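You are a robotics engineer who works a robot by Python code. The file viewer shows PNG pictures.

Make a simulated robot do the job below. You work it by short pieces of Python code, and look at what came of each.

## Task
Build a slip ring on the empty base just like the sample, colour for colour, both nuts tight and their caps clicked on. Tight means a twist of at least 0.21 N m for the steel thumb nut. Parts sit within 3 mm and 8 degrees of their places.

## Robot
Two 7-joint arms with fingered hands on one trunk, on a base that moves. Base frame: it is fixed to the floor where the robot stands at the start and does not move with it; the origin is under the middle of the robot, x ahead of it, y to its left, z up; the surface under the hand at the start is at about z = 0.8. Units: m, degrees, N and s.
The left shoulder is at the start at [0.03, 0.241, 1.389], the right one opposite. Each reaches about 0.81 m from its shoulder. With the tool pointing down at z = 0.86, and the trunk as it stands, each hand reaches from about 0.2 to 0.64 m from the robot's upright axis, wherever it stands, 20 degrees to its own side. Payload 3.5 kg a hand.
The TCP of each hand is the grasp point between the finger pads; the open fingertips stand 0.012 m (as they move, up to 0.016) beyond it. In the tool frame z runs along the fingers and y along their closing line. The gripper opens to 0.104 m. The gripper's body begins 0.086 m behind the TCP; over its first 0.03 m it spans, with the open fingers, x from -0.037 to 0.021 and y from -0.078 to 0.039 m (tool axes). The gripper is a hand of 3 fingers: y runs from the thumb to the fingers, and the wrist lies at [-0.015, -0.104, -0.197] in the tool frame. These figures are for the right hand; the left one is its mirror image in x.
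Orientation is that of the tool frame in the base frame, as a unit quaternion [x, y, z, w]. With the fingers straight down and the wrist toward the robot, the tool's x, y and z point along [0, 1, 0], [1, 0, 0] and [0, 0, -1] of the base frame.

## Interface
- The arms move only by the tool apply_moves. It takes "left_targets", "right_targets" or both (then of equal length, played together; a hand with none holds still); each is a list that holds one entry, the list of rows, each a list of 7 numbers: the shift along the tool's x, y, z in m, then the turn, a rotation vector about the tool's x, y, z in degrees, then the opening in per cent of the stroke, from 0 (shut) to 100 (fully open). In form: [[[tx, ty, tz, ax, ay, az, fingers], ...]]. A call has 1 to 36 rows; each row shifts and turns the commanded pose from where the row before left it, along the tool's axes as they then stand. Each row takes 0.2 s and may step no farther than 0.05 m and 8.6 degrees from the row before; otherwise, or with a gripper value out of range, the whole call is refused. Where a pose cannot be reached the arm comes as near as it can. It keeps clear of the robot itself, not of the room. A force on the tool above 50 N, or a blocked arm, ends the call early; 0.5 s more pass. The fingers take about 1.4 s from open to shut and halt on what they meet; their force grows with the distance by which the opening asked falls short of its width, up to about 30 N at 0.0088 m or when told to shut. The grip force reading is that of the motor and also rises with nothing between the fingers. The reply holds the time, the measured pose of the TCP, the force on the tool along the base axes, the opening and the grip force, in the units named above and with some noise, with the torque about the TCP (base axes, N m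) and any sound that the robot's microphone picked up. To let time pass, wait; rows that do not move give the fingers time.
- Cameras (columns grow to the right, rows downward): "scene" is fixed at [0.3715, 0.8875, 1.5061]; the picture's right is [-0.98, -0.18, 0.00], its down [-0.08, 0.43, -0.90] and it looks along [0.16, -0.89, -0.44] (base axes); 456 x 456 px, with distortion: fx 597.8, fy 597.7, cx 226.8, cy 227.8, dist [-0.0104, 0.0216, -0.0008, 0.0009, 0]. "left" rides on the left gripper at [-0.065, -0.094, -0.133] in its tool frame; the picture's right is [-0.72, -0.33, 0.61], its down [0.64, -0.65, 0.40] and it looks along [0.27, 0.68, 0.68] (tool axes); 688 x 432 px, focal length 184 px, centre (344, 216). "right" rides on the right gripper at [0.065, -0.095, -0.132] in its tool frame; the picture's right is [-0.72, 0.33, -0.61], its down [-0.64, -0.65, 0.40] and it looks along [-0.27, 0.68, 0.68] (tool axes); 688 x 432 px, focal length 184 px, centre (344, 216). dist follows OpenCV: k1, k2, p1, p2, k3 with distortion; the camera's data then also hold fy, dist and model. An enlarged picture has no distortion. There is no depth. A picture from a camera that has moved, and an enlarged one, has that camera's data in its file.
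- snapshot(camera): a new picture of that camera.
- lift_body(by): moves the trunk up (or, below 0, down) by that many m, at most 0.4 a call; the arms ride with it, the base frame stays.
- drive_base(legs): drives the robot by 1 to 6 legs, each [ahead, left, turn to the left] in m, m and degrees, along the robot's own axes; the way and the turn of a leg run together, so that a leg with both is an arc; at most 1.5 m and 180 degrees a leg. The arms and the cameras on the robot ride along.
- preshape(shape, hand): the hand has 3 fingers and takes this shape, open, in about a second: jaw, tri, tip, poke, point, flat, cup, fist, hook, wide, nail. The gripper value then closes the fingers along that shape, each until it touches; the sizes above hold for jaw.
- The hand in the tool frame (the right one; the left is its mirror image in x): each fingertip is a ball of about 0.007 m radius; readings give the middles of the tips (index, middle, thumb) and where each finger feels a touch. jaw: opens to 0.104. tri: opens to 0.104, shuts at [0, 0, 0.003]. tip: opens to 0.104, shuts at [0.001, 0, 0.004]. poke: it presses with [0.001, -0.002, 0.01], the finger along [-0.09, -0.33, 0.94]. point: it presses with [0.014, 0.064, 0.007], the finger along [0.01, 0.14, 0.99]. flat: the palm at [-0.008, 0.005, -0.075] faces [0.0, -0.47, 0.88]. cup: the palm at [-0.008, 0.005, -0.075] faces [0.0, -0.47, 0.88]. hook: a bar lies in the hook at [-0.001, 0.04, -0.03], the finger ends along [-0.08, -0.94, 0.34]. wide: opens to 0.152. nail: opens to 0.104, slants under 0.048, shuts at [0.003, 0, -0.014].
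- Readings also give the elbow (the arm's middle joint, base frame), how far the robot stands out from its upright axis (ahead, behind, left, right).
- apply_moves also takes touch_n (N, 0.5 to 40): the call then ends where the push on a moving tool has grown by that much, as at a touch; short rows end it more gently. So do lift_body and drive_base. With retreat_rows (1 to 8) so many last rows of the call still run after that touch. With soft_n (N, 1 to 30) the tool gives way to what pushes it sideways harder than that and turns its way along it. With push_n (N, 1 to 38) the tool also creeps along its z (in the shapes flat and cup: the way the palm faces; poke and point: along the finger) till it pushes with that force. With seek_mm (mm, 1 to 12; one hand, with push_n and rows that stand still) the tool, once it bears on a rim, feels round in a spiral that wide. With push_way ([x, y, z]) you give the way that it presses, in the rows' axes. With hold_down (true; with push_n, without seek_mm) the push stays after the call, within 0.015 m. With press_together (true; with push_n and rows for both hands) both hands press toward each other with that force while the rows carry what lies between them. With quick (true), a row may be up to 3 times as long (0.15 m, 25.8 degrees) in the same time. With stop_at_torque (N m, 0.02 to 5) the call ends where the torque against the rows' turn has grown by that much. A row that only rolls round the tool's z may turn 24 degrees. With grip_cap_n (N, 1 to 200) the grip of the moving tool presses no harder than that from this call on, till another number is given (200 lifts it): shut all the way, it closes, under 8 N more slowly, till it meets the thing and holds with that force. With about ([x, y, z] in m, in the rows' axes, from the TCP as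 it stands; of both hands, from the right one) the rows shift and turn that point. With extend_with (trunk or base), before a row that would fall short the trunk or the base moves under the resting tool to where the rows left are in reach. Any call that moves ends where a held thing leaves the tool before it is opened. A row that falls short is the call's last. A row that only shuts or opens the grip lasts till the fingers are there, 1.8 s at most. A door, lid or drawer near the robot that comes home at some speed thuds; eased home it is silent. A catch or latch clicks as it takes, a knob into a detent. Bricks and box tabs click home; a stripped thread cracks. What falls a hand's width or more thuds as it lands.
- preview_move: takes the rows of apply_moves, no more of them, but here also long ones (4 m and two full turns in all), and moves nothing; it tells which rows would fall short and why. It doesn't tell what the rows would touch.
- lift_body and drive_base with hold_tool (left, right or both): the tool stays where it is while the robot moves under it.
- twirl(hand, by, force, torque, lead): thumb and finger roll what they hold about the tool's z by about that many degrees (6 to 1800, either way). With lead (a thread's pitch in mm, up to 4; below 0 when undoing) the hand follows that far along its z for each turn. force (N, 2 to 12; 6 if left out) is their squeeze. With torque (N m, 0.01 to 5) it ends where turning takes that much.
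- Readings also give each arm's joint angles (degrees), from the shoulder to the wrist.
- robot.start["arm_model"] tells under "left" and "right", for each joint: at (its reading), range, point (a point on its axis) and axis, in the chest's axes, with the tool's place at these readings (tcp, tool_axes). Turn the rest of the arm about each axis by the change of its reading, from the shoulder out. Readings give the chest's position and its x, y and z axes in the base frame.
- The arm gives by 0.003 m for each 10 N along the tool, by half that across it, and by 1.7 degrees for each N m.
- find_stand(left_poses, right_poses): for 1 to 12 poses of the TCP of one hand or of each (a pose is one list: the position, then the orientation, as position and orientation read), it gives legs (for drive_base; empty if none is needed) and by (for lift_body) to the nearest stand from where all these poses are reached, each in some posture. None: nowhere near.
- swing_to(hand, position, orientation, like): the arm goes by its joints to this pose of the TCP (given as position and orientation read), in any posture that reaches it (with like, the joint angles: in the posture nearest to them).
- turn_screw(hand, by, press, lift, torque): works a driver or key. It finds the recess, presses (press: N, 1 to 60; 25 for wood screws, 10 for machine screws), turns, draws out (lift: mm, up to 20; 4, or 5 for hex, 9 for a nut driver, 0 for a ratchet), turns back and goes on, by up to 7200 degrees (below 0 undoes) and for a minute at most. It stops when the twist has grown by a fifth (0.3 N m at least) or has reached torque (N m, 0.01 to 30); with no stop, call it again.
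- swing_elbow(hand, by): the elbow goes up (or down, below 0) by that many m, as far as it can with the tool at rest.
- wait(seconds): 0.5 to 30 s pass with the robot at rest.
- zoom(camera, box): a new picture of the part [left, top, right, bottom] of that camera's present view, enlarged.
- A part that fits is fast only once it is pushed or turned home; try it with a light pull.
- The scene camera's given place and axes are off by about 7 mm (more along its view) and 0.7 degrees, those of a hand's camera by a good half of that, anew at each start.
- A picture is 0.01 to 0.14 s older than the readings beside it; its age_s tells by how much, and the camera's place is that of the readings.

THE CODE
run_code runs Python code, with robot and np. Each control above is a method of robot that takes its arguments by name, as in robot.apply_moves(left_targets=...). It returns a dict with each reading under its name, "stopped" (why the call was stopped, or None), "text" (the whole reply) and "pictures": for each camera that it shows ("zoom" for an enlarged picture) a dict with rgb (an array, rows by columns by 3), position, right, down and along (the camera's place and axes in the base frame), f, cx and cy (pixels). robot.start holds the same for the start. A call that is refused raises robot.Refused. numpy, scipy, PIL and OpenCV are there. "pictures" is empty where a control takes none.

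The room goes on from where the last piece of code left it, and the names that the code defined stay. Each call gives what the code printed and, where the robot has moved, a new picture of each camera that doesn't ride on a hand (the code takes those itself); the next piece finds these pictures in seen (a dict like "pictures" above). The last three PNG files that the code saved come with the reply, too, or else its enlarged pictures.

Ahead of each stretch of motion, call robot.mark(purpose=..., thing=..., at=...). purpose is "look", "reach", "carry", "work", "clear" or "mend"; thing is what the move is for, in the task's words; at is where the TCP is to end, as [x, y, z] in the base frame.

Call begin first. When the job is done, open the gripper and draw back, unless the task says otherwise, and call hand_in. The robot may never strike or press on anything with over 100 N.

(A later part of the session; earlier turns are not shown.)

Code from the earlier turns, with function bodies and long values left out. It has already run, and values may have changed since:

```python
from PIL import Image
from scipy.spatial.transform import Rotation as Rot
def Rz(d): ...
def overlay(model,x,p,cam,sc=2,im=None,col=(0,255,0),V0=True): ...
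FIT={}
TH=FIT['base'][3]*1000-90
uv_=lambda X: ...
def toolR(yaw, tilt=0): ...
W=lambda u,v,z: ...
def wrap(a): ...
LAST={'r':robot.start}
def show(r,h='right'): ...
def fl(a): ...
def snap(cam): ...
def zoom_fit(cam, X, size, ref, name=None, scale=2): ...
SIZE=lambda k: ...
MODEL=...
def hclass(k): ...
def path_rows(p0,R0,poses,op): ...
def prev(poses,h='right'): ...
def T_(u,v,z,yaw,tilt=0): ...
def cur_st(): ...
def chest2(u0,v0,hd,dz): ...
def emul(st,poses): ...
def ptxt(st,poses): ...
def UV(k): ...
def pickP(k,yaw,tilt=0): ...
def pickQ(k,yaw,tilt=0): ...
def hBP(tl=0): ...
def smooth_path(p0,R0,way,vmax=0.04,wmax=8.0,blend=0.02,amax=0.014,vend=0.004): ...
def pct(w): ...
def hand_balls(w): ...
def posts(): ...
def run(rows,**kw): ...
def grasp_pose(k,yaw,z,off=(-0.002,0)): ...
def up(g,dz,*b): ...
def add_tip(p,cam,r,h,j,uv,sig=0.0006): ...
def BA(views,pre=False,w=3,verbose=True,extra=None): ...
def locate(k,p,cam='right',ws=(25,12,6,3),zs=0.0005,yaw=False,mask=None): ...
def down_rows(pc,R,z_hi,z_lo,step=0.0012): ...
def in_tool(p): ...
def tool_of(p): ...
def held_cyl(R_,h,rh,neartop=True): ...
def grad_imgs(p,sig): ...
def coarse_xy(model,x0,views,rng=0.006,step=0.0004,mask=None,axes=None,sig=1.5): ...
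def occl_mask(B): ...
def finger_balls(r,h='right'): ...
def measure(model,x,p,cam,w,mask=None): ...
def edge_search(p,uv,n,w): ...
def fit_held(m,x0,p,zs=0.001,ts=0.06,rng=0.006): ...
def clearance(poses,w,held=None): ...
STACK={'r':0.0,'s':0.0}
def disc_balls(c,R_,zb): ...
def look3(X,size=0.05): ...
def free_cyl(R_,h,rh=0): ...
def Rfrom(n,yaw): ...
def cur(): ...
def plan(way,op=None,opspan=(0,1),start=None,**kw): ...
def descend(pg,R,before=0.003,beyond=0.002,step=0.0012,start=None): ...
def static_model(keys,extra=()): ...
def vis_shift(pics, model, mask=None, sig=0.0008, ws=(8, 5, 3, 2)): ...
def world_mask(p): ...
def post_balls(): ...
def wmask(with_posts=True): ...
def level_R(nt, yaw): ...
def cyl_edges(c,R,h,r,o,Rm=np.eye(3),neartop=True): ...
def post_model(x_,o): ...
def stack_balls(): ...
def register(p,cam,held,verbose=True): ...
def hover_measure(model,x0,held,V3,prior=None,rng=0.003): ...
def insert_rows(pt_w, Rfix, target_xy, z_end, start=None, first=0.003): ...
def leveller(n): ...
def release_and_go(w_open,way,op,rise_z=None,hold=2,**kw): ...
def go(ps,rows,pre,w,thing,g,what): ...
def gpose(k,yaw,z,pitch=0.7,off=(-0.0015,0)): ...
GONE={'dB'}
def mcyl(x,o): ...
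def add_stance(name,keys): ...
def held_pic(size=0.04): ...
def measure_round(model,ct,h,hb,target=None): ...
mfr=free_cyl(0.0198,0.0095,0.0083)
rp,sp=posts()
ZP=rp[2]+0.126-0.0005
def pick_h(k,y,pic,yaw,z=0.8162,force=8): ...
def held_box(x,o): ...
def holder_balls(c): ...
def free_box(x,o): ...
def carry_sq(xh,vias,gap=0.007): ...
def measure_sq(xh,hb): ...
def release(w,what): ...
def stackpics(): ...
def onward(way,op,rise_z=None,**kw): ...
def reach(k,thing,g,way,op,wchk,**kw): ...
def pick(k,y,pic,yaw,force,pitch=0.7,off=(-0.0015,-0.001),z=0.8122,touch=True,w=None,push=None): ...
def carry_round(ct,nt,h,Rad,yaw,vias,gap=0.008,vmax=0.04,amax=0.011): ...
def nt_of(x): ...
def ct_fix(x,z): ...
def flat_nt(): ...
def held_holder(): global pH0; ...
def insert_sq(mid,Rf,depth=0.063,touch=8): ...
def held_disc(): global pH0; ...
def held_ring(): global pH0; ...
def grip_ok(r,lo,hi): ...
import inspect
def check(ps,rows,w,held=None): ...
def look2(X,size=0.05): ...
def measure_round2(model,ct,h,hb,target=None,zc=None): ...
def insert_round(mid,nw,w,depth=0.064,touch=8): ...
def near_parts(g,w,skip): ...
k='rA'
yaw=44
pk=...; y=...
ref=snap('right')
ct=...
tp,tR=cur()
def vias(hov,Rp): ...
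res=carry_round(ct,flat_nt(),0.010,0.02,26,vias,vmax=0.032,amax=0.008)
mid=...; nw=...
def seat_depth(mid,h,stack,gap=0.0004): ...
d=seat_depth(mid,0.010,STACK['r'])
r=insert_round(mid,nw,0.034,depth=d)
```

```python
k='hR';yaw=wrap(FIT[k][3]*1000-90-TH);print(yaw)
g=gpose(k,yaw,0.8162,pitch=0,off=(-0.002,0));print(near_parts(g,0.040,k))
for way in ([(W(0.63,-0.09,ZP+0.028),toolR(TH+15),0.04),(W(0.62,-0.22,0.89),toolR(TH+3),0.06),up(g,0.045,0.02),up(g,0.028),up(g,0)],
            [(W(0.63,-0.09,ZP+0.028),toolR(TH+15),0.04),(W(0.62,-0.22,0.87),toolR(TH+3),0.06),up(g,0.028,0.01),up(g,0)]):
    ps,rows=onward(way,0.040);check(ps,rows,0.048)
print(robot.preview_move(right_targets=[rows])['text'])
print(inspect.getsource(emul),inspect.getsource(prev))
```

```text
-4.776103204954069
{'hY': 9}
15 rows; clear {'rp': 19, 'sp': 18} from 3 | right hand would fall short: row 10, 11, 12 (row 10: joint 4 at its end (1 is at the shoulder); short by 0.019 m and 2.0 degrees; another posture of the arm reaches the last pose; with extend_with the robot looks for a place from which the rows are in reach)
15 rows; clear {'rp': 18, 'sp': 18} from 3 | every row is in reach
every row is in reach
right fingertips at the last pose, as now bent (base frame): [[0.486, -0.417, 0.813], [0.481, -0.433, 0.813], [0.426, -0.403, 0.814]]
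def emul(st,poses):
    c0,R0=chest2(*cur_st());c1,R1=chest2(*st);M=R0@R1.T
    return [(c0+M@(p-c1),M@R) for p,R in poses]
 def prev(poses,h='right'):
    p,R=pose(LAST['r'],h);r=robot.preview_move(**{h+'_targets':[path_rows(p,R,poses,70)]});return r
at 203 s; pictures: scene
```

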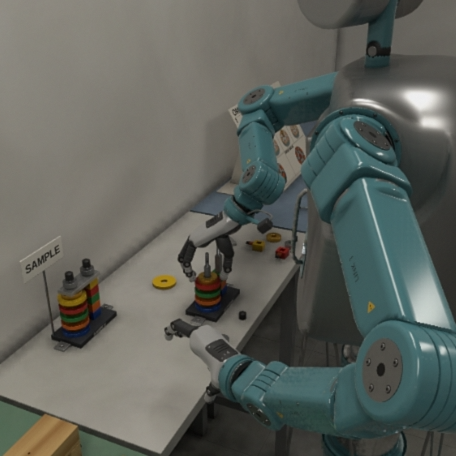

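```python
print(cur_st())
u0,v0,hd,dz=cur_st()
def seq(k,yaw,z=0.8162):
    u,v,_=UV(k)
    if v<-0.15: P=[T_(0.61,0,0.965,20),T_(0.63,-0.1,0.965,10),T_((0.63+u)/2,(-0.1+v)/2,0.93,yaw/2),T_(u,v,0.87,yaw)]
    else: P=[T_(0.61,0,0.965,20),T_(u,v,0.96,yaw)]
    return P+[T_(u,v,0.845,yaw),T_(u,v,z,yaw)]
tests=[('hR',-5),('dY',0),('dY',20),('rE',35),('hY',-86),('plate',-131),('plate',49),('nut1',45),('nut1',20),('nut1',70),('nut2',0),('nut2',-60),('nut2',45),('cap1',70),('cap1',30),('cap2',0),('cap2',45)]
for du,ddz in((0,0),(0,0.05),(0,0.08),(0,0.12),(-0.04,0),(-0.04,0.05)):
    st=(u0+du,v0,hd,dz+ddz);print(du,ddz)
    print('   ',[(k_,yw,ptxt(st,seq(k_,yw))) for k_,yw in tests])
```

```text
(np.float64(0.25495946694566235), np.float64(-0.010386540077606086), np.float64(5.559998092174116), -0.13979999999999992)
0 0
    [('hR', -5, '3, 4, 5, 6| the shoulder)|0.093/10.0'), ('dY', 0, 'ok'), ('dY', 20, 'ok'), ('rE', 35, '3, 4| the shoulder)|0.116/6.0'), ('hY', -86, 'ok'), ('plate', -131, '4, 5| the shoulder)|0.031/16.0'), ('plate', 49, 'ok'), ('nut1', 45, "2, 3, 4|e robot's body|0.073/15.0"), ('nut1', 20, "2, 3, 4|e robot's body|0.069/0.0"), ('nut1', 70, "2, 3, 4|e robot's body|0.079/32.0"), ('nut2', 0, '3, 4, 5, 6| the shoulder)|0.118/9.0'), ('nut2', -60, '3, 4, 5, 6| the shoulder)|0.115/35.0'), ('nut2', 45, '3, 4, 5, 6| the shoulder)|0.119/11.0'), ('cap1', 70, "2, 3, 4|e robot's body|0.056/34.0"), ('cap1', 30, "2, 3, 4|e robot's body|0.054/7.0"), ('cap2', 0, '3, 4, 5, 6| the shoulder)|0.134/9.0'), ('cap2', 45, '3, 4, 5, 6| the shoulder)|0.136/11.0')]
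0 0.05
    [('hR', -5, 'ok'), ('dY', 0, 'ok'), ('dY', 20, 'ok'), ('rE', 35, 'ok'), ('hY', -86, 'ok'), ('plate', -131, 'ok'), ('plate', 49, 'ok'), ('nut1', 45, "2, 3|e robot's body|0.046/9.0"), ('nut1', 20, "2, 3, 4|e robot's body|0.063/0.0"), ('nut1', 70, "2, 3|e robot's body|0.049/20.0"), ('nut2', 0, '3| the shoulder)|0.022/2.0'), ('nut2', -60, 'ok'), ('nut2', 45, 'ok'), ('cap1', 70, "2, 3|e robot's body|0.037/23.0"), ('cap1', 30, "2, 3|e robot's body|0.041/5.0"), ('cap2', 0, 'ok'), ('cap2', 45, 'ok')]
0 0.08
    [('hR', -5, 'ok'), ('dY', 0, 'ok'), ('dY', 20, 'ok'), ('rE', 35, 'ok'), ('hY', -86, 'ok'), ('plate', -131, 'ok'), ('plate', 49, 'ok'), ('nut1', 45, "2|e robot's body|0.011/2.0"), ('nut1', 20, "2, 3|e robot's body|0.05/0.0"), ('nut1', 70, 'ok'), ('nut2', 0, 'ok'), ('nut2', -60, 'ok'), ('nut2', 45, 'ok'), ('cap1', 70, 'ok'), ('cap1', 30, "2, 3|e robot's body|0.026/3.0"), ('cap2', 0, 'ok'), ('cap2', 45, 'ok')]
0 0.12
    [('hR', -5, 'ok'), ('dY', 0, 'ok'), ('dY', 20, 'ok'), ('rE', 35, 'ok'), ('hY', -86, 'ok'), ('plate', -131, 'ok'), ('plate', 49, 'ok'), ('nut1', 45, 'ok'), ('nut1', 20, "2|e robot's body|0.019/0.0"), ('nut1', 70, 'ok'), ('nut2', 0, 'ok'), ('nut2', -60, 'ok'), ('nut2', 45, 'ok'), ('cap1', 70, 'ok'), ('cap1', 30, 'ok'), ('cap2', 0, 'ok'), ('cap2', 45, 'ok')]
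-0.04 0
    [('hR', -5, '3, 4| the shoulder)|0.012/1.0'), ('dY', 0, 'ok'), ('dY', 20, 'ok'), ('rE', 35, 'ok'), ('hY', -86, 'ok'), ('plate', -131, 'ok'), ('plate', 49, 'ok'), ('nut1', 45, 'ok'), ('nut1', 20, 'ok'), ('nut1', 70, 'ok'), ('nut2', 0, '3, 4, 5| the shoulder)|0.042/3.0'), ('nut2', -60, 'ok'), ('nut2', 45, 'ok'), ('cap1', 70, 'ok'), ('cap1', 30, "2, 3|e robot's body|0.015/2.0"), ('cap2', 0, '3, 4| the shoulder)|0.044/3.0'), ('cap2', 45, 'ok')]
-0.04 0.05
    [('hR', -5, 'ok'), ('dY', 0, 'ok'), ('dY', 20, 'ok'), ('rE', 35, 'ok'), ('hY', -86, 'ok'), ('plate', -131, 'ok'), ('plate', 49, 'ok'), ('nut1', 45, 'ok'), ('nut1', 20, 'ok'), ('nut1', 70, 'ok'), ('nut2', 0, 'ok'), ('nut2', -60, 'ok'), ('nut2', 45, 'ok'), ('cap1', 70, 'ok'), ('cap1', 30, 'ok'), ('cap2', 0, 'ok'), ('cap2', 45, 'ok')]
at 203 s; pictures: scene
```

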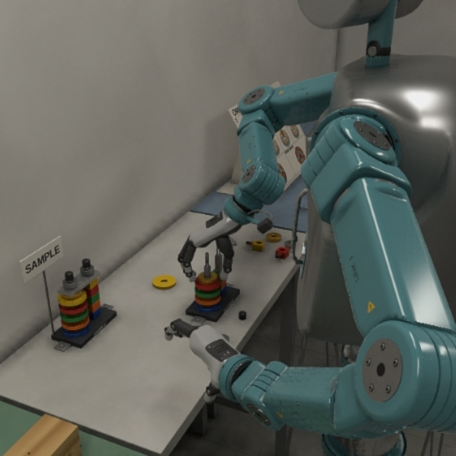

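```python
for ddz in (0.10,0.12,0.135):
    st=(u0,v0,hd,dz+ddz);print(ddz)
    for nm,c,yaws in(('r',rp,(0,22,45,70)),('s',sp,(-20,0,22,45,70))):
        a=uv_(c)
        print('  ',nm,[(yw,ptxt(st,[T_(a[0],a[1],0.97,20),T_(a[0],a[1],0.97,yw),T_(a[0],a[1],0.93,yw),T_(a[0],a[1],0.89,yw)])) for yw in yaws])
    print('   ',[(k_,yw,ptxt(st,seq(k_,yw,0.81))) for k_,yw in [('dY',10),('plate',-131),('plate',49),('rE',35),('nut1',45),('nut1',30),('cap1',45)]])
print(LAST['r']['text'])
```

```text
0.1
   r [(0, 'ok'), (22, 'ok'), (45, 'ok'), (70, 'ok')]
   s [(-20, 'ok'), (0, 'ok'), (22, 'ok'), (45, 'ok'), (70, 'ok')]
    [('dY', 10, 'ok'), ('plate', -131, 'ok'), ('plate', 49, 'ok'), ('rE', 35, 'ok'), ('nut1', 45, 'ok'), ('nut1', 30, "2|e robot's body|0.024/2.0"), ('cap1', 45, "2|e robot's body|0.015/5.0")]
0.12
   r [(0, 'ok'), (22, 'ok'), (45, 'ok'), (70, 'ok')]
   s [(-20, 'ok'), (0, 'ok'), (22, 'ok'), (45, 'ok'), (70, 'ok')]
    [('dY', 10, 'ok'), ('plate', -131, 'ok'), ('plate', 49, 'ok'), ('rE', 35, 'ok'), ('nut1', 45, 'ok'), ('nut1', 30, "2|e robot's body|0.004/0.0"), ('cap1', 45, 'ok')]
0.135
   r [(0, 'ok'), (22, 'ok'), (45, 'ok'), (70, 'ok')]
   s [(-20, 'ok'), (0, 'ok'), (22, 'ok'), (45, 'ok'), (70, 'ok')]
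    [('dY', 10, 'ok'), ('plate', -131, '6|m is stretched|0.019/0.0'), ('plate', 49, 'ok'), ('rE', 35, 'ok'), ('nut1', 45, 'ok'), ('nut1', 30, 'ok'), ('cap1', 45, 'ok')]
time_s: 202.5
left_position: [0.5572, 0.1279, 0.8793]
left_orientation: [0.853, 0.395, 0.143, 0.31]
left_contact_force: [0.4, 0.3, 0.4]
left_mean force: [-0.13, -0.18, 0.21]
left_ft_torque: [0.03, -0.02, -0.03]
left_opening: 0.1039
left_gripper_force: 0.1
left_shape: jaw
left_fingertips: [[-0.0057, 0.0586, 0.0034], [0.0105, 0.0592, 0.0042], [-0.0003, -0.059, 0.0022]]
left_joint angles: [-53.3, 60.2, -5.4, 125.8, 53.1, 24.0, -21.9]
left_elbow: [0.2649, 0.4305, 1.1451]
right_position: [0.5851, -0.1467, 0.8875]
right_orientation: [0.634, 0.773, 0.003, 0.008]
right_contact_force: [0.0, 0.5, -0.4]
right_mean force: [1.07, 0.28, -0.01]
right_ft_torque: [0.02, 0.0, 0.03]
right_opening: 0.0475
right_gripper_force: 0.1
right_shape: jaw
right_fingertips: [[0.006, 0.0314, 0.0036], [-0.0111, 0.0305, 0.0036], [-0.0012, -0.0314, 0.0034]]
right_joint angles: [78.0, 22.0, -111.5, 127.1, 21.4, -81.9, 97.1]
right_elbow: [0.5137, -0.4494, 1.1509]
right joints allow a turn about the tool's z of: [80.0, -70.0]
trunk travel left (down, up): [-0.344, 0.41]
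robot x, y, heading: [0.2439, -0.075, -9.2]
stands out: [0.416, 0.24, 0.578, 0.396]
chest position: [0.2785, -0.0782, 1.2497]
chest axes: [[0.9824, -0.1609, -0.0944], [0.1616, 0.9869, 0.0], [0.0932, -0.0153, 0.9955]]
at 203 s; pictures: scene
```

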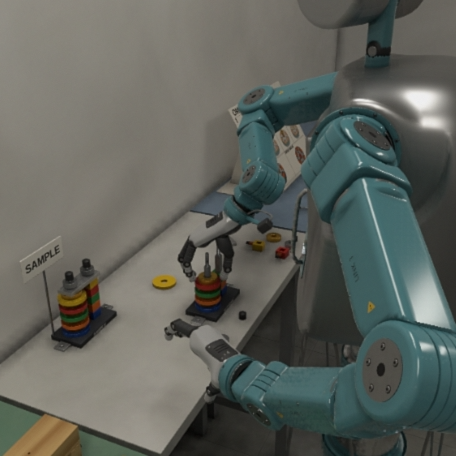

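```python
robot.mark(purpose='clear',thing='brass ring',at=fl(cur()[0]+[0,0,0.11]))
r=show(robot.lift_body(by=0.11,hold_tool='left'))
print(cur_st(),r['left_position'],r['left_joint angles'])
ps,rows=plan([(W(0.615,-0.13,0.975),toolR(TH+12),0.06),up(g,0.08,0.05),up(g,0.028)],op=pct(0.040),opspan=(0.1,0.7));check(ps,rows,0.048)
```

```text
t 204.8 stop: None | uvz [0.603  0.009  0.9964] yaw 26.12 lean [ 0.93 -0.17] F [0.2, -0.5, 0.4] T [0.0, 0.0, 0.0] open 0.0476 grip 0.0
   tips [[0.006, 0.0314, 0.0036], [-0.0111, 0.0305, 0.0036], [0.0009, -0.0317, 0.0025]] q [38.4, 23.8, -73.5, 123.4, 9.8, -88.8, 59.5] chest [0.2581, -0.0753, 1.3619]
(np.float64(0.25495946694566235), np.float64(-0.010386540077606086), np.float64(5.559998092174116), -0.027599999999999847) [0.5571, 0.1277, 0.8795] [-27.5, 52.6, -32.8, 98.5, 39.6, 32.2, -9.8]
12 rows; clear {} from 0 | every row is in reach
at 205 s; pictures: scene
```

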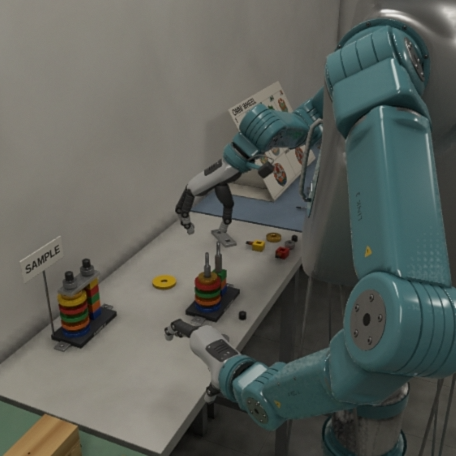

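```python
def reach2(k,thing,g,way,op,wchk,opspan=(0.1,0.7),loc=True):
    ps,rows=plan(way,op=pct(op),opspan=opspan)
    if not check(ps,rows,wchk): return None
    robot.mark(purpose='reach',thing=thing,at=fl(g[0]));r=run(rows)
    ref=snap('right');pk=zoom_fit('right',FIT[k][:3],SIZE(k),ref)
    if not loc: return None,pk
    y=locate(k,pk,ws=(16,10,6,3),mask=world_mask(pk),yaw=k[0]=='h' or k=='plate')
    Image.fromarray(overlay(MODEL[k],y,pk,'right')).save('a.png');return y,pk
y,pk=reach2(k,'red brush holder',g,[(W(0.60,-0.13,0.975),toolR(TH+12),0.06),up(g,0.08,0.045),up(g,0.028)],0.040,0.048)
print(uv_(y[:3]),wrap(y[3]*1000-90-TH))
ref=snap('right');pN3=zoom_fit('right',W(0.542,-0.35,0.81),0.04,ref,'b.png')
```

```text
12 rows; clear {} from 0 | every row is in reach
t 207.6 stop: None | uvz [ 0.5459 -0.2857  0.8453] yaw -4.94 lean [0.32 0.03] F [0.5, -0.8, 0.2] T [-0.01, 0.06, 0.0] open 0.0401 grip 0.1
   tips [[0.0051, 0.0271, 0.0037], [-0.0111, 0.0284, 0.0047], [-0.0005, -0.0283, 0.0031]] q [5.4, 64.6, -68.6, 118.7, -17.5, -57.9, 100.3] chest [0.2583, -0.0753, 1.3616]
    {"right joints allow a turn about the tool's z of": [110.0, -320.0]}
hR moved by [-0.13 -0.27  0.04] yaw -0.96 (89, 0.31)
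[ 0.5449 -0.2858  0.8184] -5.735672290128747
at 208 s; pictures: scene, a.png, b.png
```

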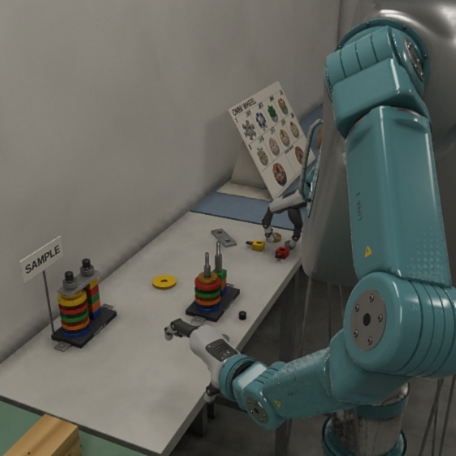

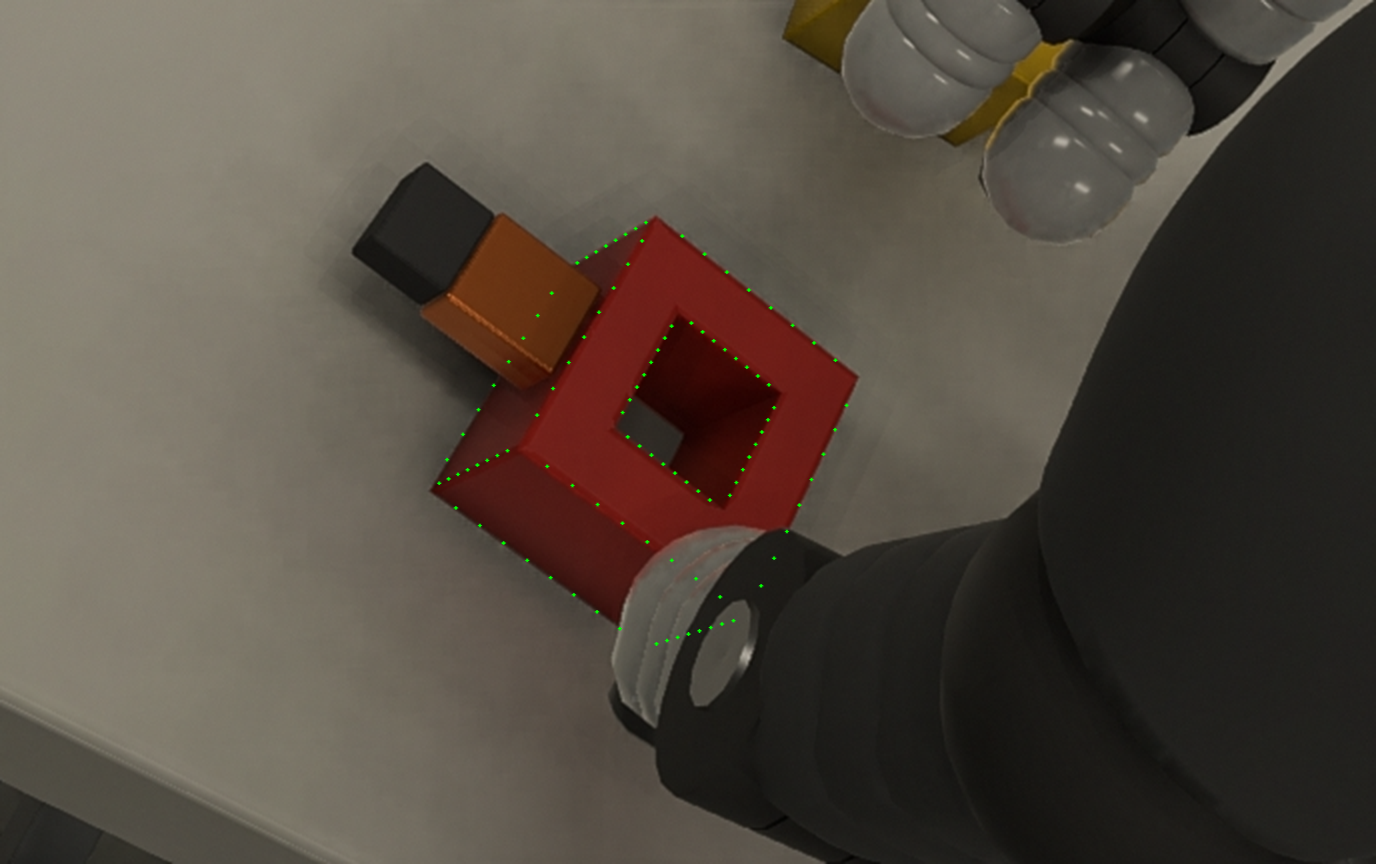

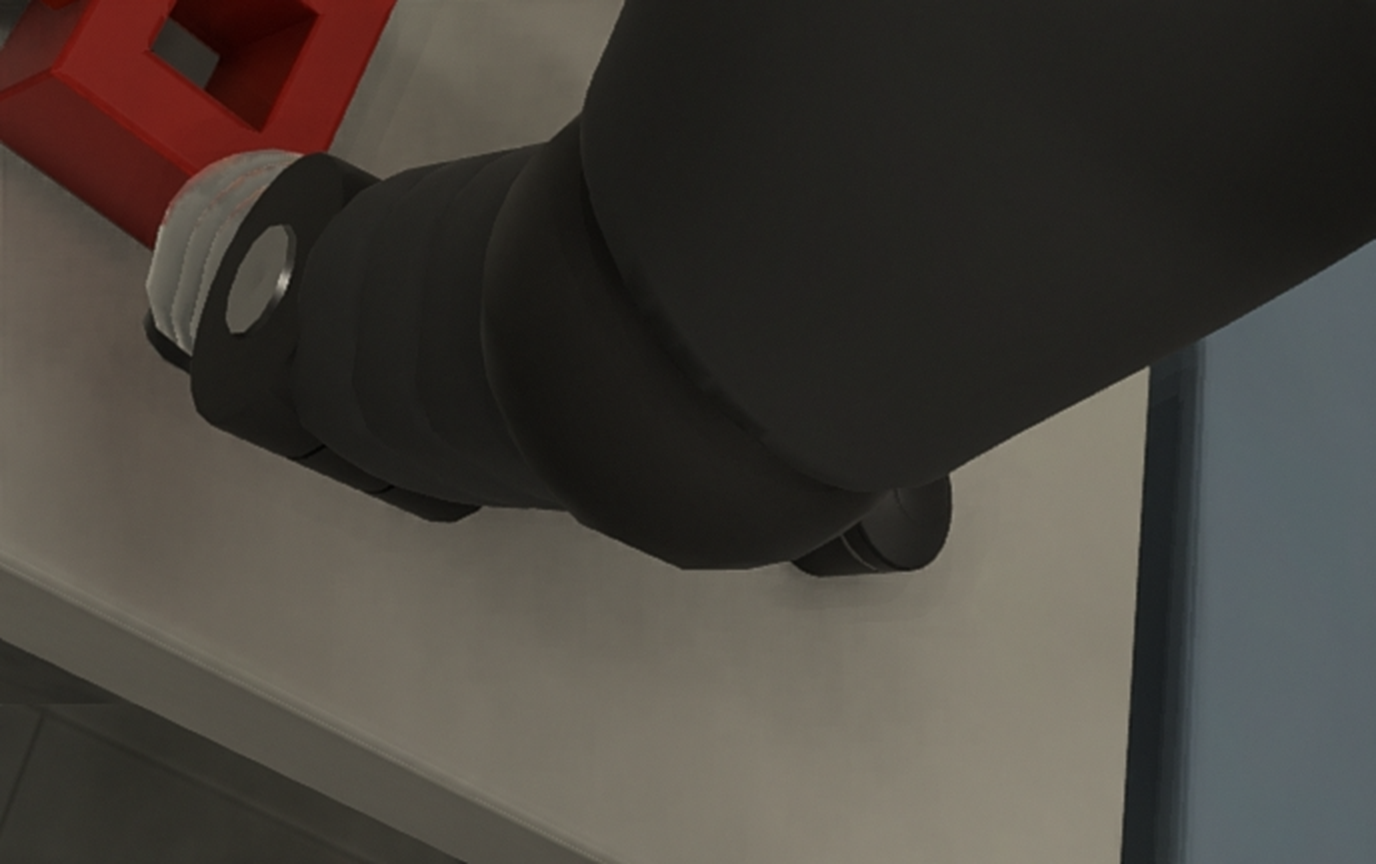

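```python
r=pick_h(k,y,pk,wrap(y[3]*1000-90-TH))
if r is not None:
    xh=held_holder();print(xh)
```

```text
6 rows; clear {} from 0 | every row is in reach
t 209.0 stop: None | uvz [ 0.5451 -0.2834  0.8149] yaw -5.51 lean [-0.07 -0.09] F [0.3, 0.2, 0.7] T [-0.01, -0.03, 0.01] open 0.0401 grip 0.0
   tips [[0.0051, 0.0271, 0.0037], [-0.0111, 0.0284, 0.0047], [-0.0005, -0.0283, 0.0031]] q [4.7, 59.9, -68.7, 112.0, -19.5, -56.0, 101.0] chest [0.2583, -0.0753, 1.3616]
    {"right joints allow a turn about the tool's z of": [120.0, -320.0]}
t 210.6 stop: None | uvz [ 0.5452 -0.2831  0.8153] yaw -5.51 lean [-0.07 -0.09] F [-0.5, -0.8, 0.2] T [-0.02, -0.04, 0.03] open 0.0202 grip 8.0
   tips [[0.0061, 0.0144, 0.005], [-0.011, 0.0168, 0.0039], [-0.0005, -0.0201, 0.003]] q [4.7, 60.0, -68.7, 112.1, -19.4, -56.0, 101.0] chest [0.2583, -0.0753, 1.3616]
    {'left_mean force': [-0.09, 0.16, 0.09], 'right_mean force': [-0.11, -0.23, 0.34], 'right_touch': [[0.0063, 0.0106, 0.005], [-0.012, 0.0118, 0.0045], [0.0001, -0.015, 0.0033]], "right joints allow a turn about the tool's z of": [120.0, -320.0]}
in hand [-3.63 -1.44 -2.35] [ 0.67 -0.45 -2.14] (52, 0.34)
[-0.0036 -0.0014 -0.0023  0.0117 -0.0079 -0.0374]
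at 211 s; pictures: scene, a.png
```

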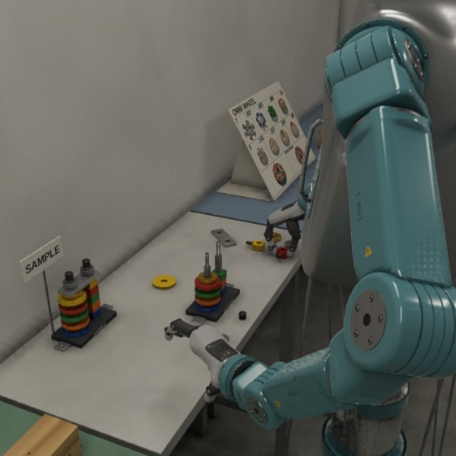

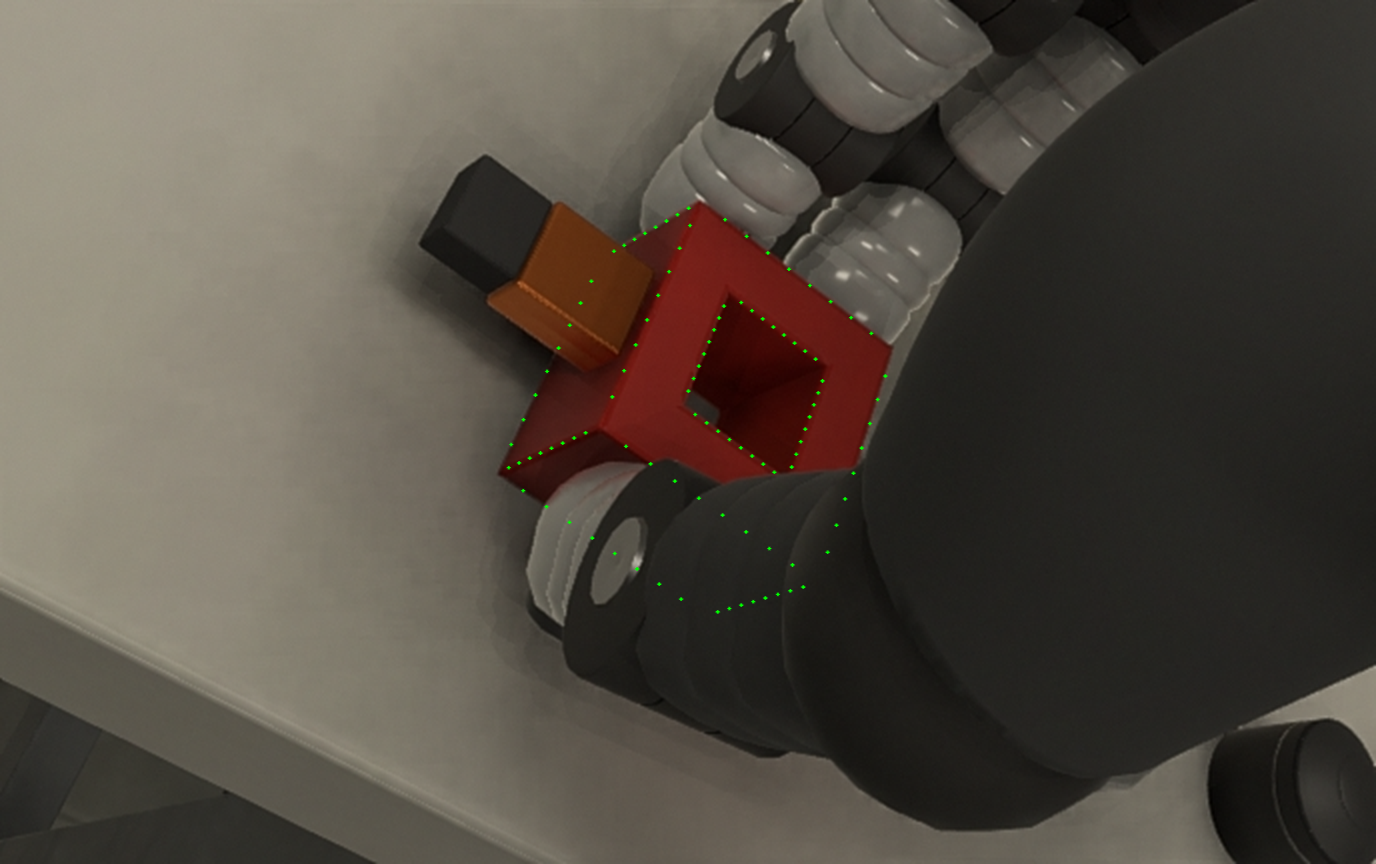

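```python
GONE.add('hR')
def measure_sq2(xh,hb,n=2):
    V=(look2 if n==2 else look3)(np.r_[sp[:2],ZP-0.003]);tp,tR=cur()
    xw=hover_measure(free_box,np.r_[tp+tR@xh[:3],0,0,0],hb,V,prior=lambda x:x[3:]/0.05)
    Rw=Rot.from_rotvec([xw[3],xw[4],0]).as_matrix();nw=Rw[:,2];mid=xw[:3]-nw*0.009;dyaw=np.degrees(xw[5])-(FIT['base'][3]*1000-90-TH)
    print('offset uv mm',(uv_(mid-np.r_[sp[:2],ZP])*1000).round(2),'tilt',np.degrees(uv_(nw)[:2]).round(2),'yaw',round(dyaw,2),'in tool',tR.T@(xw[:3]-tp))
    return mid,Rz(-dyaw)@Rw.T
tp,tR=cur()
robot.mark(purpose='carry',thing='red brush holder',at=fl(np.r_[sp[:2],0.882]))
def vias(hov,Rp):
    return [(tp+[0,0,0.045],tR,0.03),(W(0.595,-0.12,hov[2]+0.008),Rp,0.045)]
res=carry_sq(xh,vias)
if res:
    r,hb=res;m2=measure_sq2(xh,hb);mid,Rf=measure_sq(xh,hb)
```

```text
12 rows; clear {'rp': 22, 'sp': 6} from 2 | every row is in reach
t 213.4 stop: None | uvz [ 0.6077 -0.0459  0.9609] yaw -2.23 lean [0.32 0.04] F [-0.6, -0.6, -0.5] T [0.01, 0.01, 0.0] open 0.0203 grip 8.1
   tips [[0.0064, 0.0152, 0.0043], [-0.011, 0.0168, 0.0039], [0.0007, -0.0208, 0.0037]] q [28.1, 23.7, -69.6, 121.3, -4.0, -99.7, 77.1] chest [0.2583, -0.0753, 1.3618]
    {'right_touch': [[0.0057, 0.011, 0.0045], [-0.0116, 0.0117, 0.0041], [-0.0005, -0.0145, 0.0037]], "right joints allow a turn about the tool's z of": [40.0, -270.0]}
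aim [ 0.6081 -0.0462  0.96  ]
 reg scene [ 0.02 -0.02  0.28] (159, 0.24)
 reg left [-0.37 -0.57  0.18] (125, 0.46)
 fit (135, 0.29)
offset uv mm [-0.33  0.26 16.79] tilt [0.31 0.1 ] yaw 1.33 in tool [-0.0038 -0.0014 -0.0025]
 reg scene [ 0.02 -0.01  0.29] (159, 0.24)
 reg left [-0.33 -0.62  0.18] (126, 0.47)
 reg right [ 0.16  0.52 -0.27] (164, 0.33)
 fit (195, 0.35)
offset uv mm [-0.6   0.5  16.86] tilt [-0.14  0.32] yaw 1.17 in tool [-0.0036 -0.0018 -0.0026]
at 213 s; pictures: scene, a.png
```

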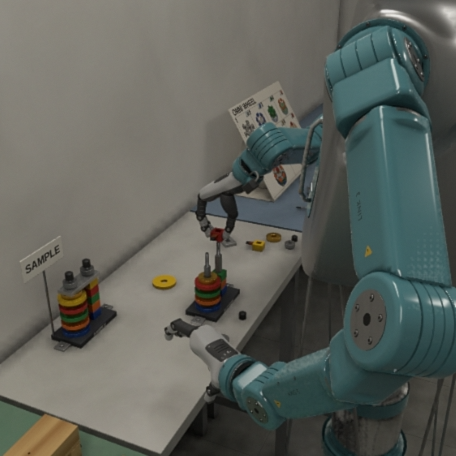

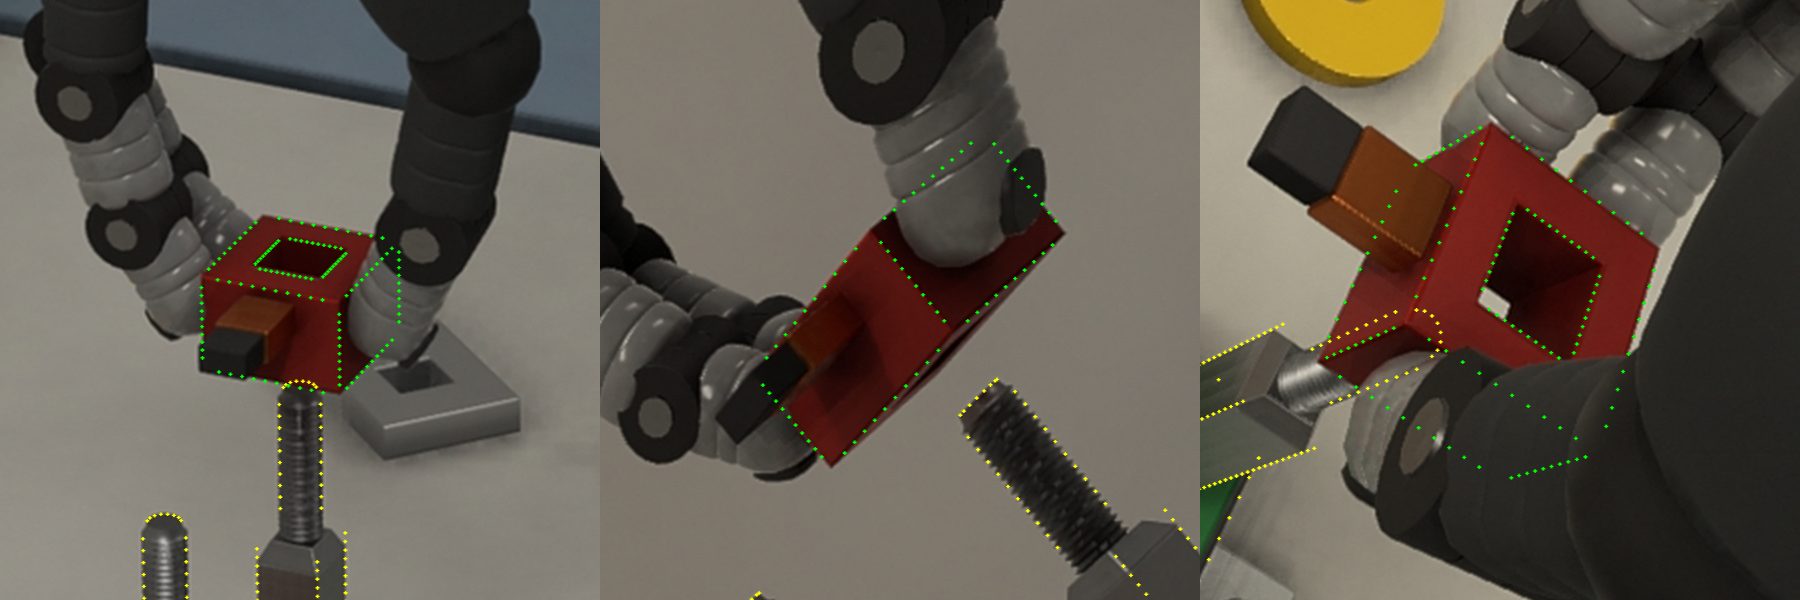

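```python
d=seat_depth(mid,0.018,STACK['s']);print(d)
r=insert_sq(mid,Rf,depth=d)
if r is not None and r['stopped'] is None:
    release(0.036,'red brush holder');STACK['s']=0.072;stackpics()
```

```text
0.05573628371206307
every row is in reach {'sp': 1, 'stack': 15, 'stack_s': 4}
t 217.4 stop: None | uvz [ 0.6089 -0.0455  0.8822] yaw -2.9 lean [0.2  0.43] F [-1.5, -1.8, 1.5] T [-0.06, 0.01, -0.02] open 0.0199 grip 8.2
   tips [[0.0064, 0.0152, 0.0043], [-0.011, 0.0168, 0.0039], [0.0007, -0.0208, 0.0037]] q [23.6, 23.2, -72.5, 107.6, -9.4, -85.8, 82.1] chest [0.2581, -0.0755, 1.362]
    {'right_touch': [[0.0062, 0.0099, 0.0047], [-0.0124, 0.0114, 0.0044], [0.0005, -0.0149, 0.003]], "right joints allow a turn about the tool's z of": [60.0, -90.0]}
t 218.7 stop: None | uvz [ 0.6086 -0.0444  0.8814] yaw -2.9 lean [0.2  0.43] F [-1.1, 0.2, 0.8] T [-0.02, -0.02, -0.02] open 0.0354 grip 0.2
   tips [[0.0058, 0.025, 0.0051], [-0.011, 0.0254, 0.0036], [0.0002, -0.0254, 0.0028]] q [23.6, 23.2, -72.5, 107.5, -9.4, -85.6, 82.2] chest [0.2583, -0.0753, 1.362]
    {'left_mean force': [-0.15, 0.13, 0.01], 'right_mean force': [-0.38, -0.67, 0.73], "right joints allow a turn about the tool's z of": [60.0, -90.0]}
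at 219 s; pictures: scene, a.png, b.png
```

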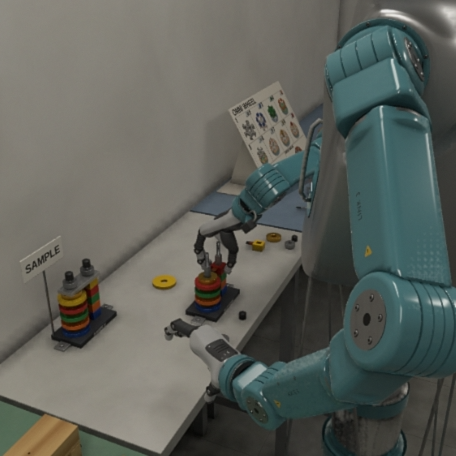

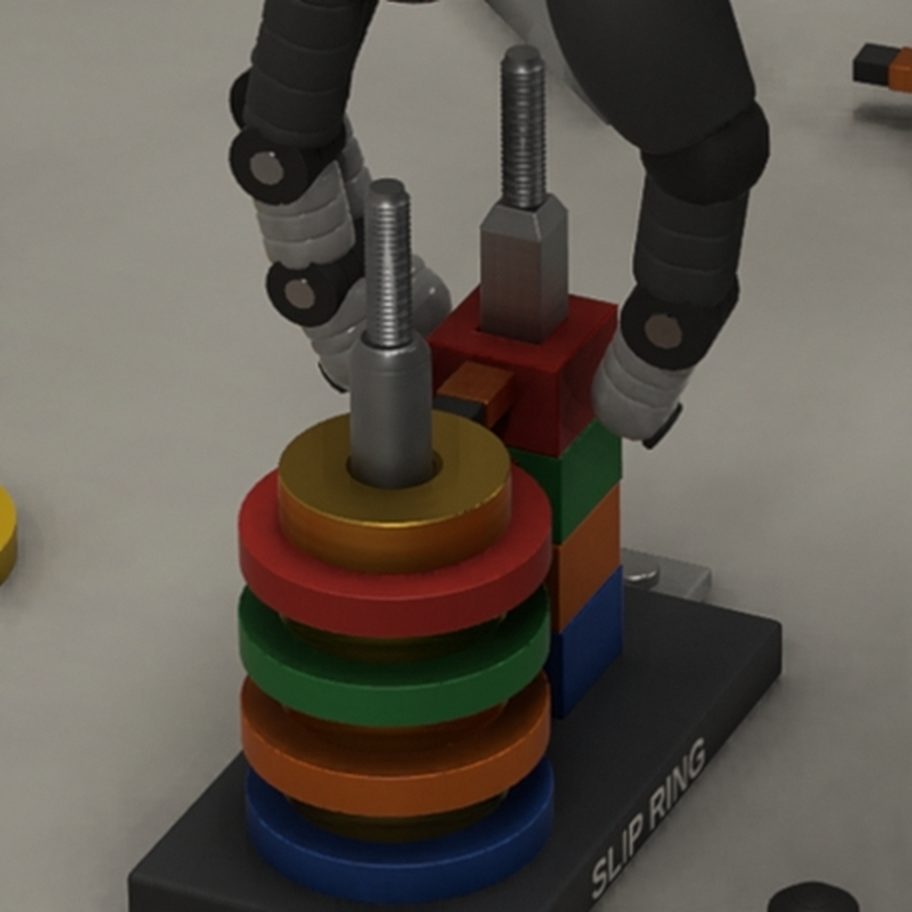

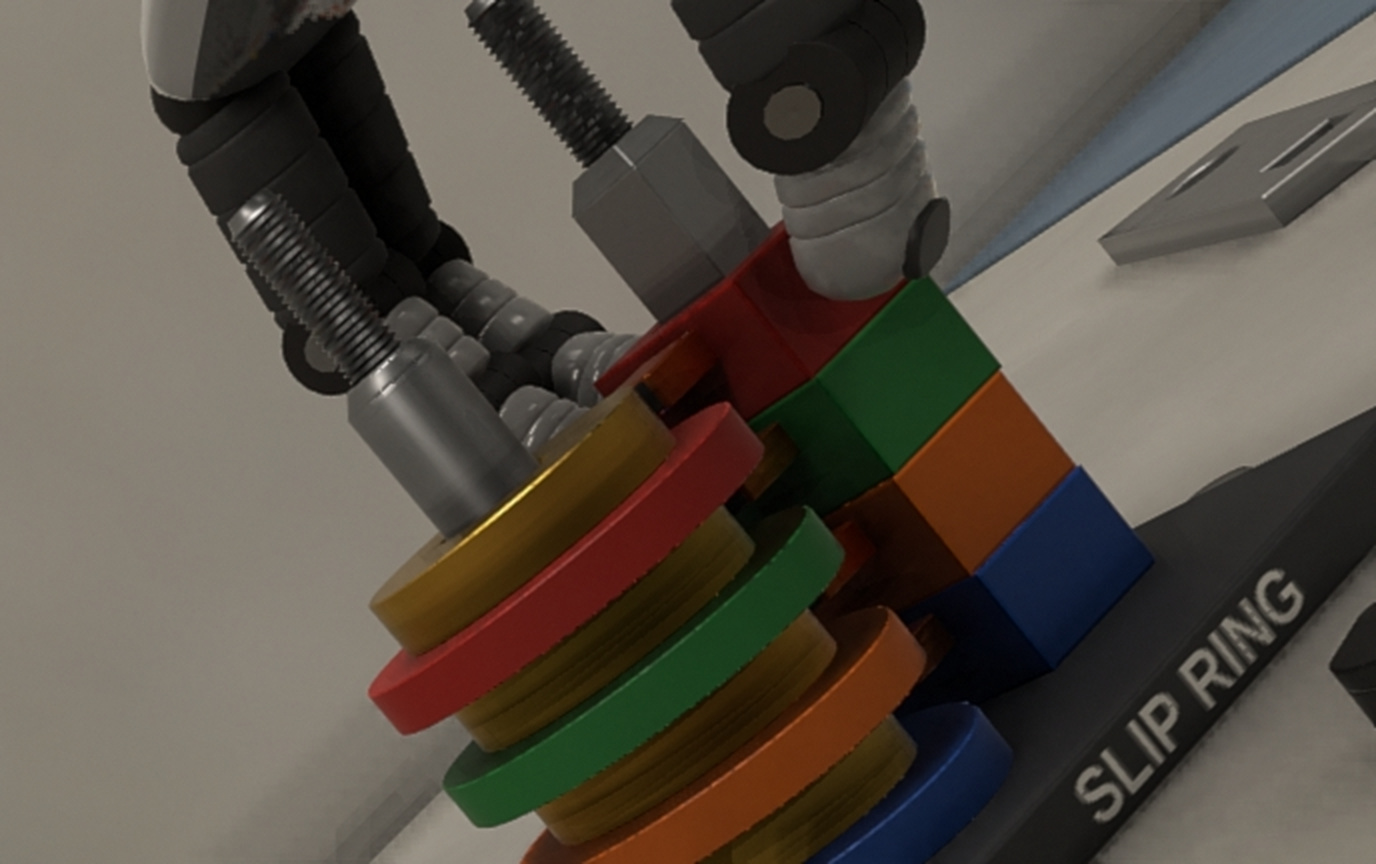

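```python
print(hand_balls(0.062).round(3).tolist())
k='dY'
for yaw in (-20,0,20,35,50,65):
    g=gpose(k,yaw,0.8122,pitch=0.35)
    way=[(g[0]+W(-0.02,0,0)+[0,0,ZP+0.026-g[0][2]],toolR(TH+yaw*0.6),0.04),up(g,0.07,0.03),up(g,0.024),up(g,0)]
    ps,rows=onward(way,0.066);print(yaw,end=' ');check(ps,rows,0.066)
```

```text
[[0.006, 0.038, 0.005, 0.008], [0.008, 0.042, -0.006, 0.008], [0.01, 0.045, -0.016, 0.008], [0.012, 0.049, -0.026, 0.009], [0.014, 0.053, -0.037, 0.009], [0.014, 0.053, -0.037, 0.009], [0.014, 0.046, -0.047, 0.009], [0.014, 0.04, -0.057, 0.01], [0.014, 0.033, -0.068, 0.01], [0.014, 0.027, -0.078, 0.011], [-0.011, 0.038, 0.005, 0.008], [-0.013, 0.042, -0.006, 0.008], [-0.014, 0.045, -0.016, 0.008], [-0.016, 0.049, -0.026, 0.009], [-0.018, 0.053, -0.037, 0.009], [-0.018, 0.053, -0.037, 0.009], [-0.018, 0.046, -0.047, 0.009], [-0.018, 0.04, -0.057, 0.01], [-0.018, 0.033, -0.068, 0.01], [-0.018, 0.027, -0.078, 0.011], [0.0, -0.038, 0.004, 0.008], [0.0, -0.037, -0.009, 0.009], [0.0, -0.036, -0.022, 0.01], [0.0, -0.035, -0.036, 0.012], [0.0, -0.034, -0.049, 0.013], [0.0, -0.033, -0.062, 0.015], [0.0, -0.032, -0.075, 0.016], [0.008, 0.025, -0.082, 0.014], [0.007, 0.012, -0.088, 0.015], [0.007, -0.002, -0.093, 0.016], [0.006, -0.015, -0.098, 0.017], [0.005, -0.028, -0.104, 0.018], [0.005, -0.042, -0.11, 0.019], [0.004, -0.055, -0.115, 0.02], [-0.016, 0.025, -0.082, 0.014], [-0.017, 0.012, -0.088, 0.015], [-0.017, -0.002, -0.093, 0.016], [-0.018, -0.015, -0.098, 0.017], [-0.019, -0.028, -0.104, 0.018], [-0.019, -0.042, -0.11, 0.019], [-0.02, -0.055, -0.115, 0.02], [-0.015, -0.062, -0.142, 0.037], [-0.015, -0.076, -0.16, 0.039], [-0.015, -0.09, -0.179, 0.04], [-0.015, -0.104, -0.197, 0.042], [0.06, -0.098, -0.132, 0.024], [0.03, -0.09, -0.135, 0.02]]
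-20 12 rows; clear {'sp': 15} from 3 | every row is in reach
0 12 rows; clear {'rp': 9, 'sp': 14} from 3 | every row is in reach
20 12 rows; clear {'rp': 9, 'sp': 1} from 3 | every row is in reach
35 12 rows; clear {'sp': -8} from 3 | every row is in reach
50 13 rows; clear {'sp': 15} from 3 | every row is in reach
65 15 rows; clear {'sp': 15} from 3 | every row is in reach
at 219 s; pictures: scene
```

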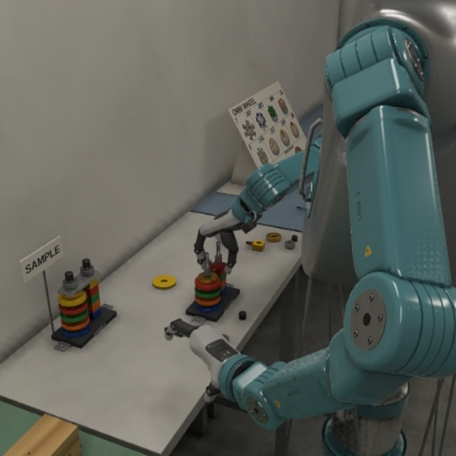

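```python
yaw=-20;g=gpose(k,yaw,0.8122,pitch=0.35)
way=[(g[0]+W(-0.03,0,0)+[0,0,ZP+0.026-g[0][2]],toolR(TH+yaw*0.8),0.04),up(g,0.07,0.03),up(g,0.024)]
res=reach(k,'yellow disc',g,way,0.066,0.066)
if res: y,pk=res;print(uv_(y[:3]))
```

```text
11 rows; clear {'sp': 14} from 3 | every row is in reach
t 221.4 stop: None | uvz [ 0.7446 -0.051   0.8333] yaw -20.32 lean [ 0.24 -0.09] F [-0.1, 0.2, 0.4] T [-0.02, -0.02, 0.03] open 0.0657 grip 0.1
   tips [[0.0061, 0.0404, 0.0031], [-0.0116, 0.0403, 0.004], [0.0001, -0.041, 0.0029]] q [33.3, 7.9, -62.7, 68.3, -6.5, -73.4, 86.4] chest [0.2584, -0.0753, 1.3614]
    {"right joints allow a turn about the tool's z of": [50.0, -70.0]}
dY moved by [-0.09  0.2  -0.69] yaw 0.0 (55, 0.12)
[ 0.7442 -0.0514  0.8073]
at 221 s; pictures: scene, a.png
```

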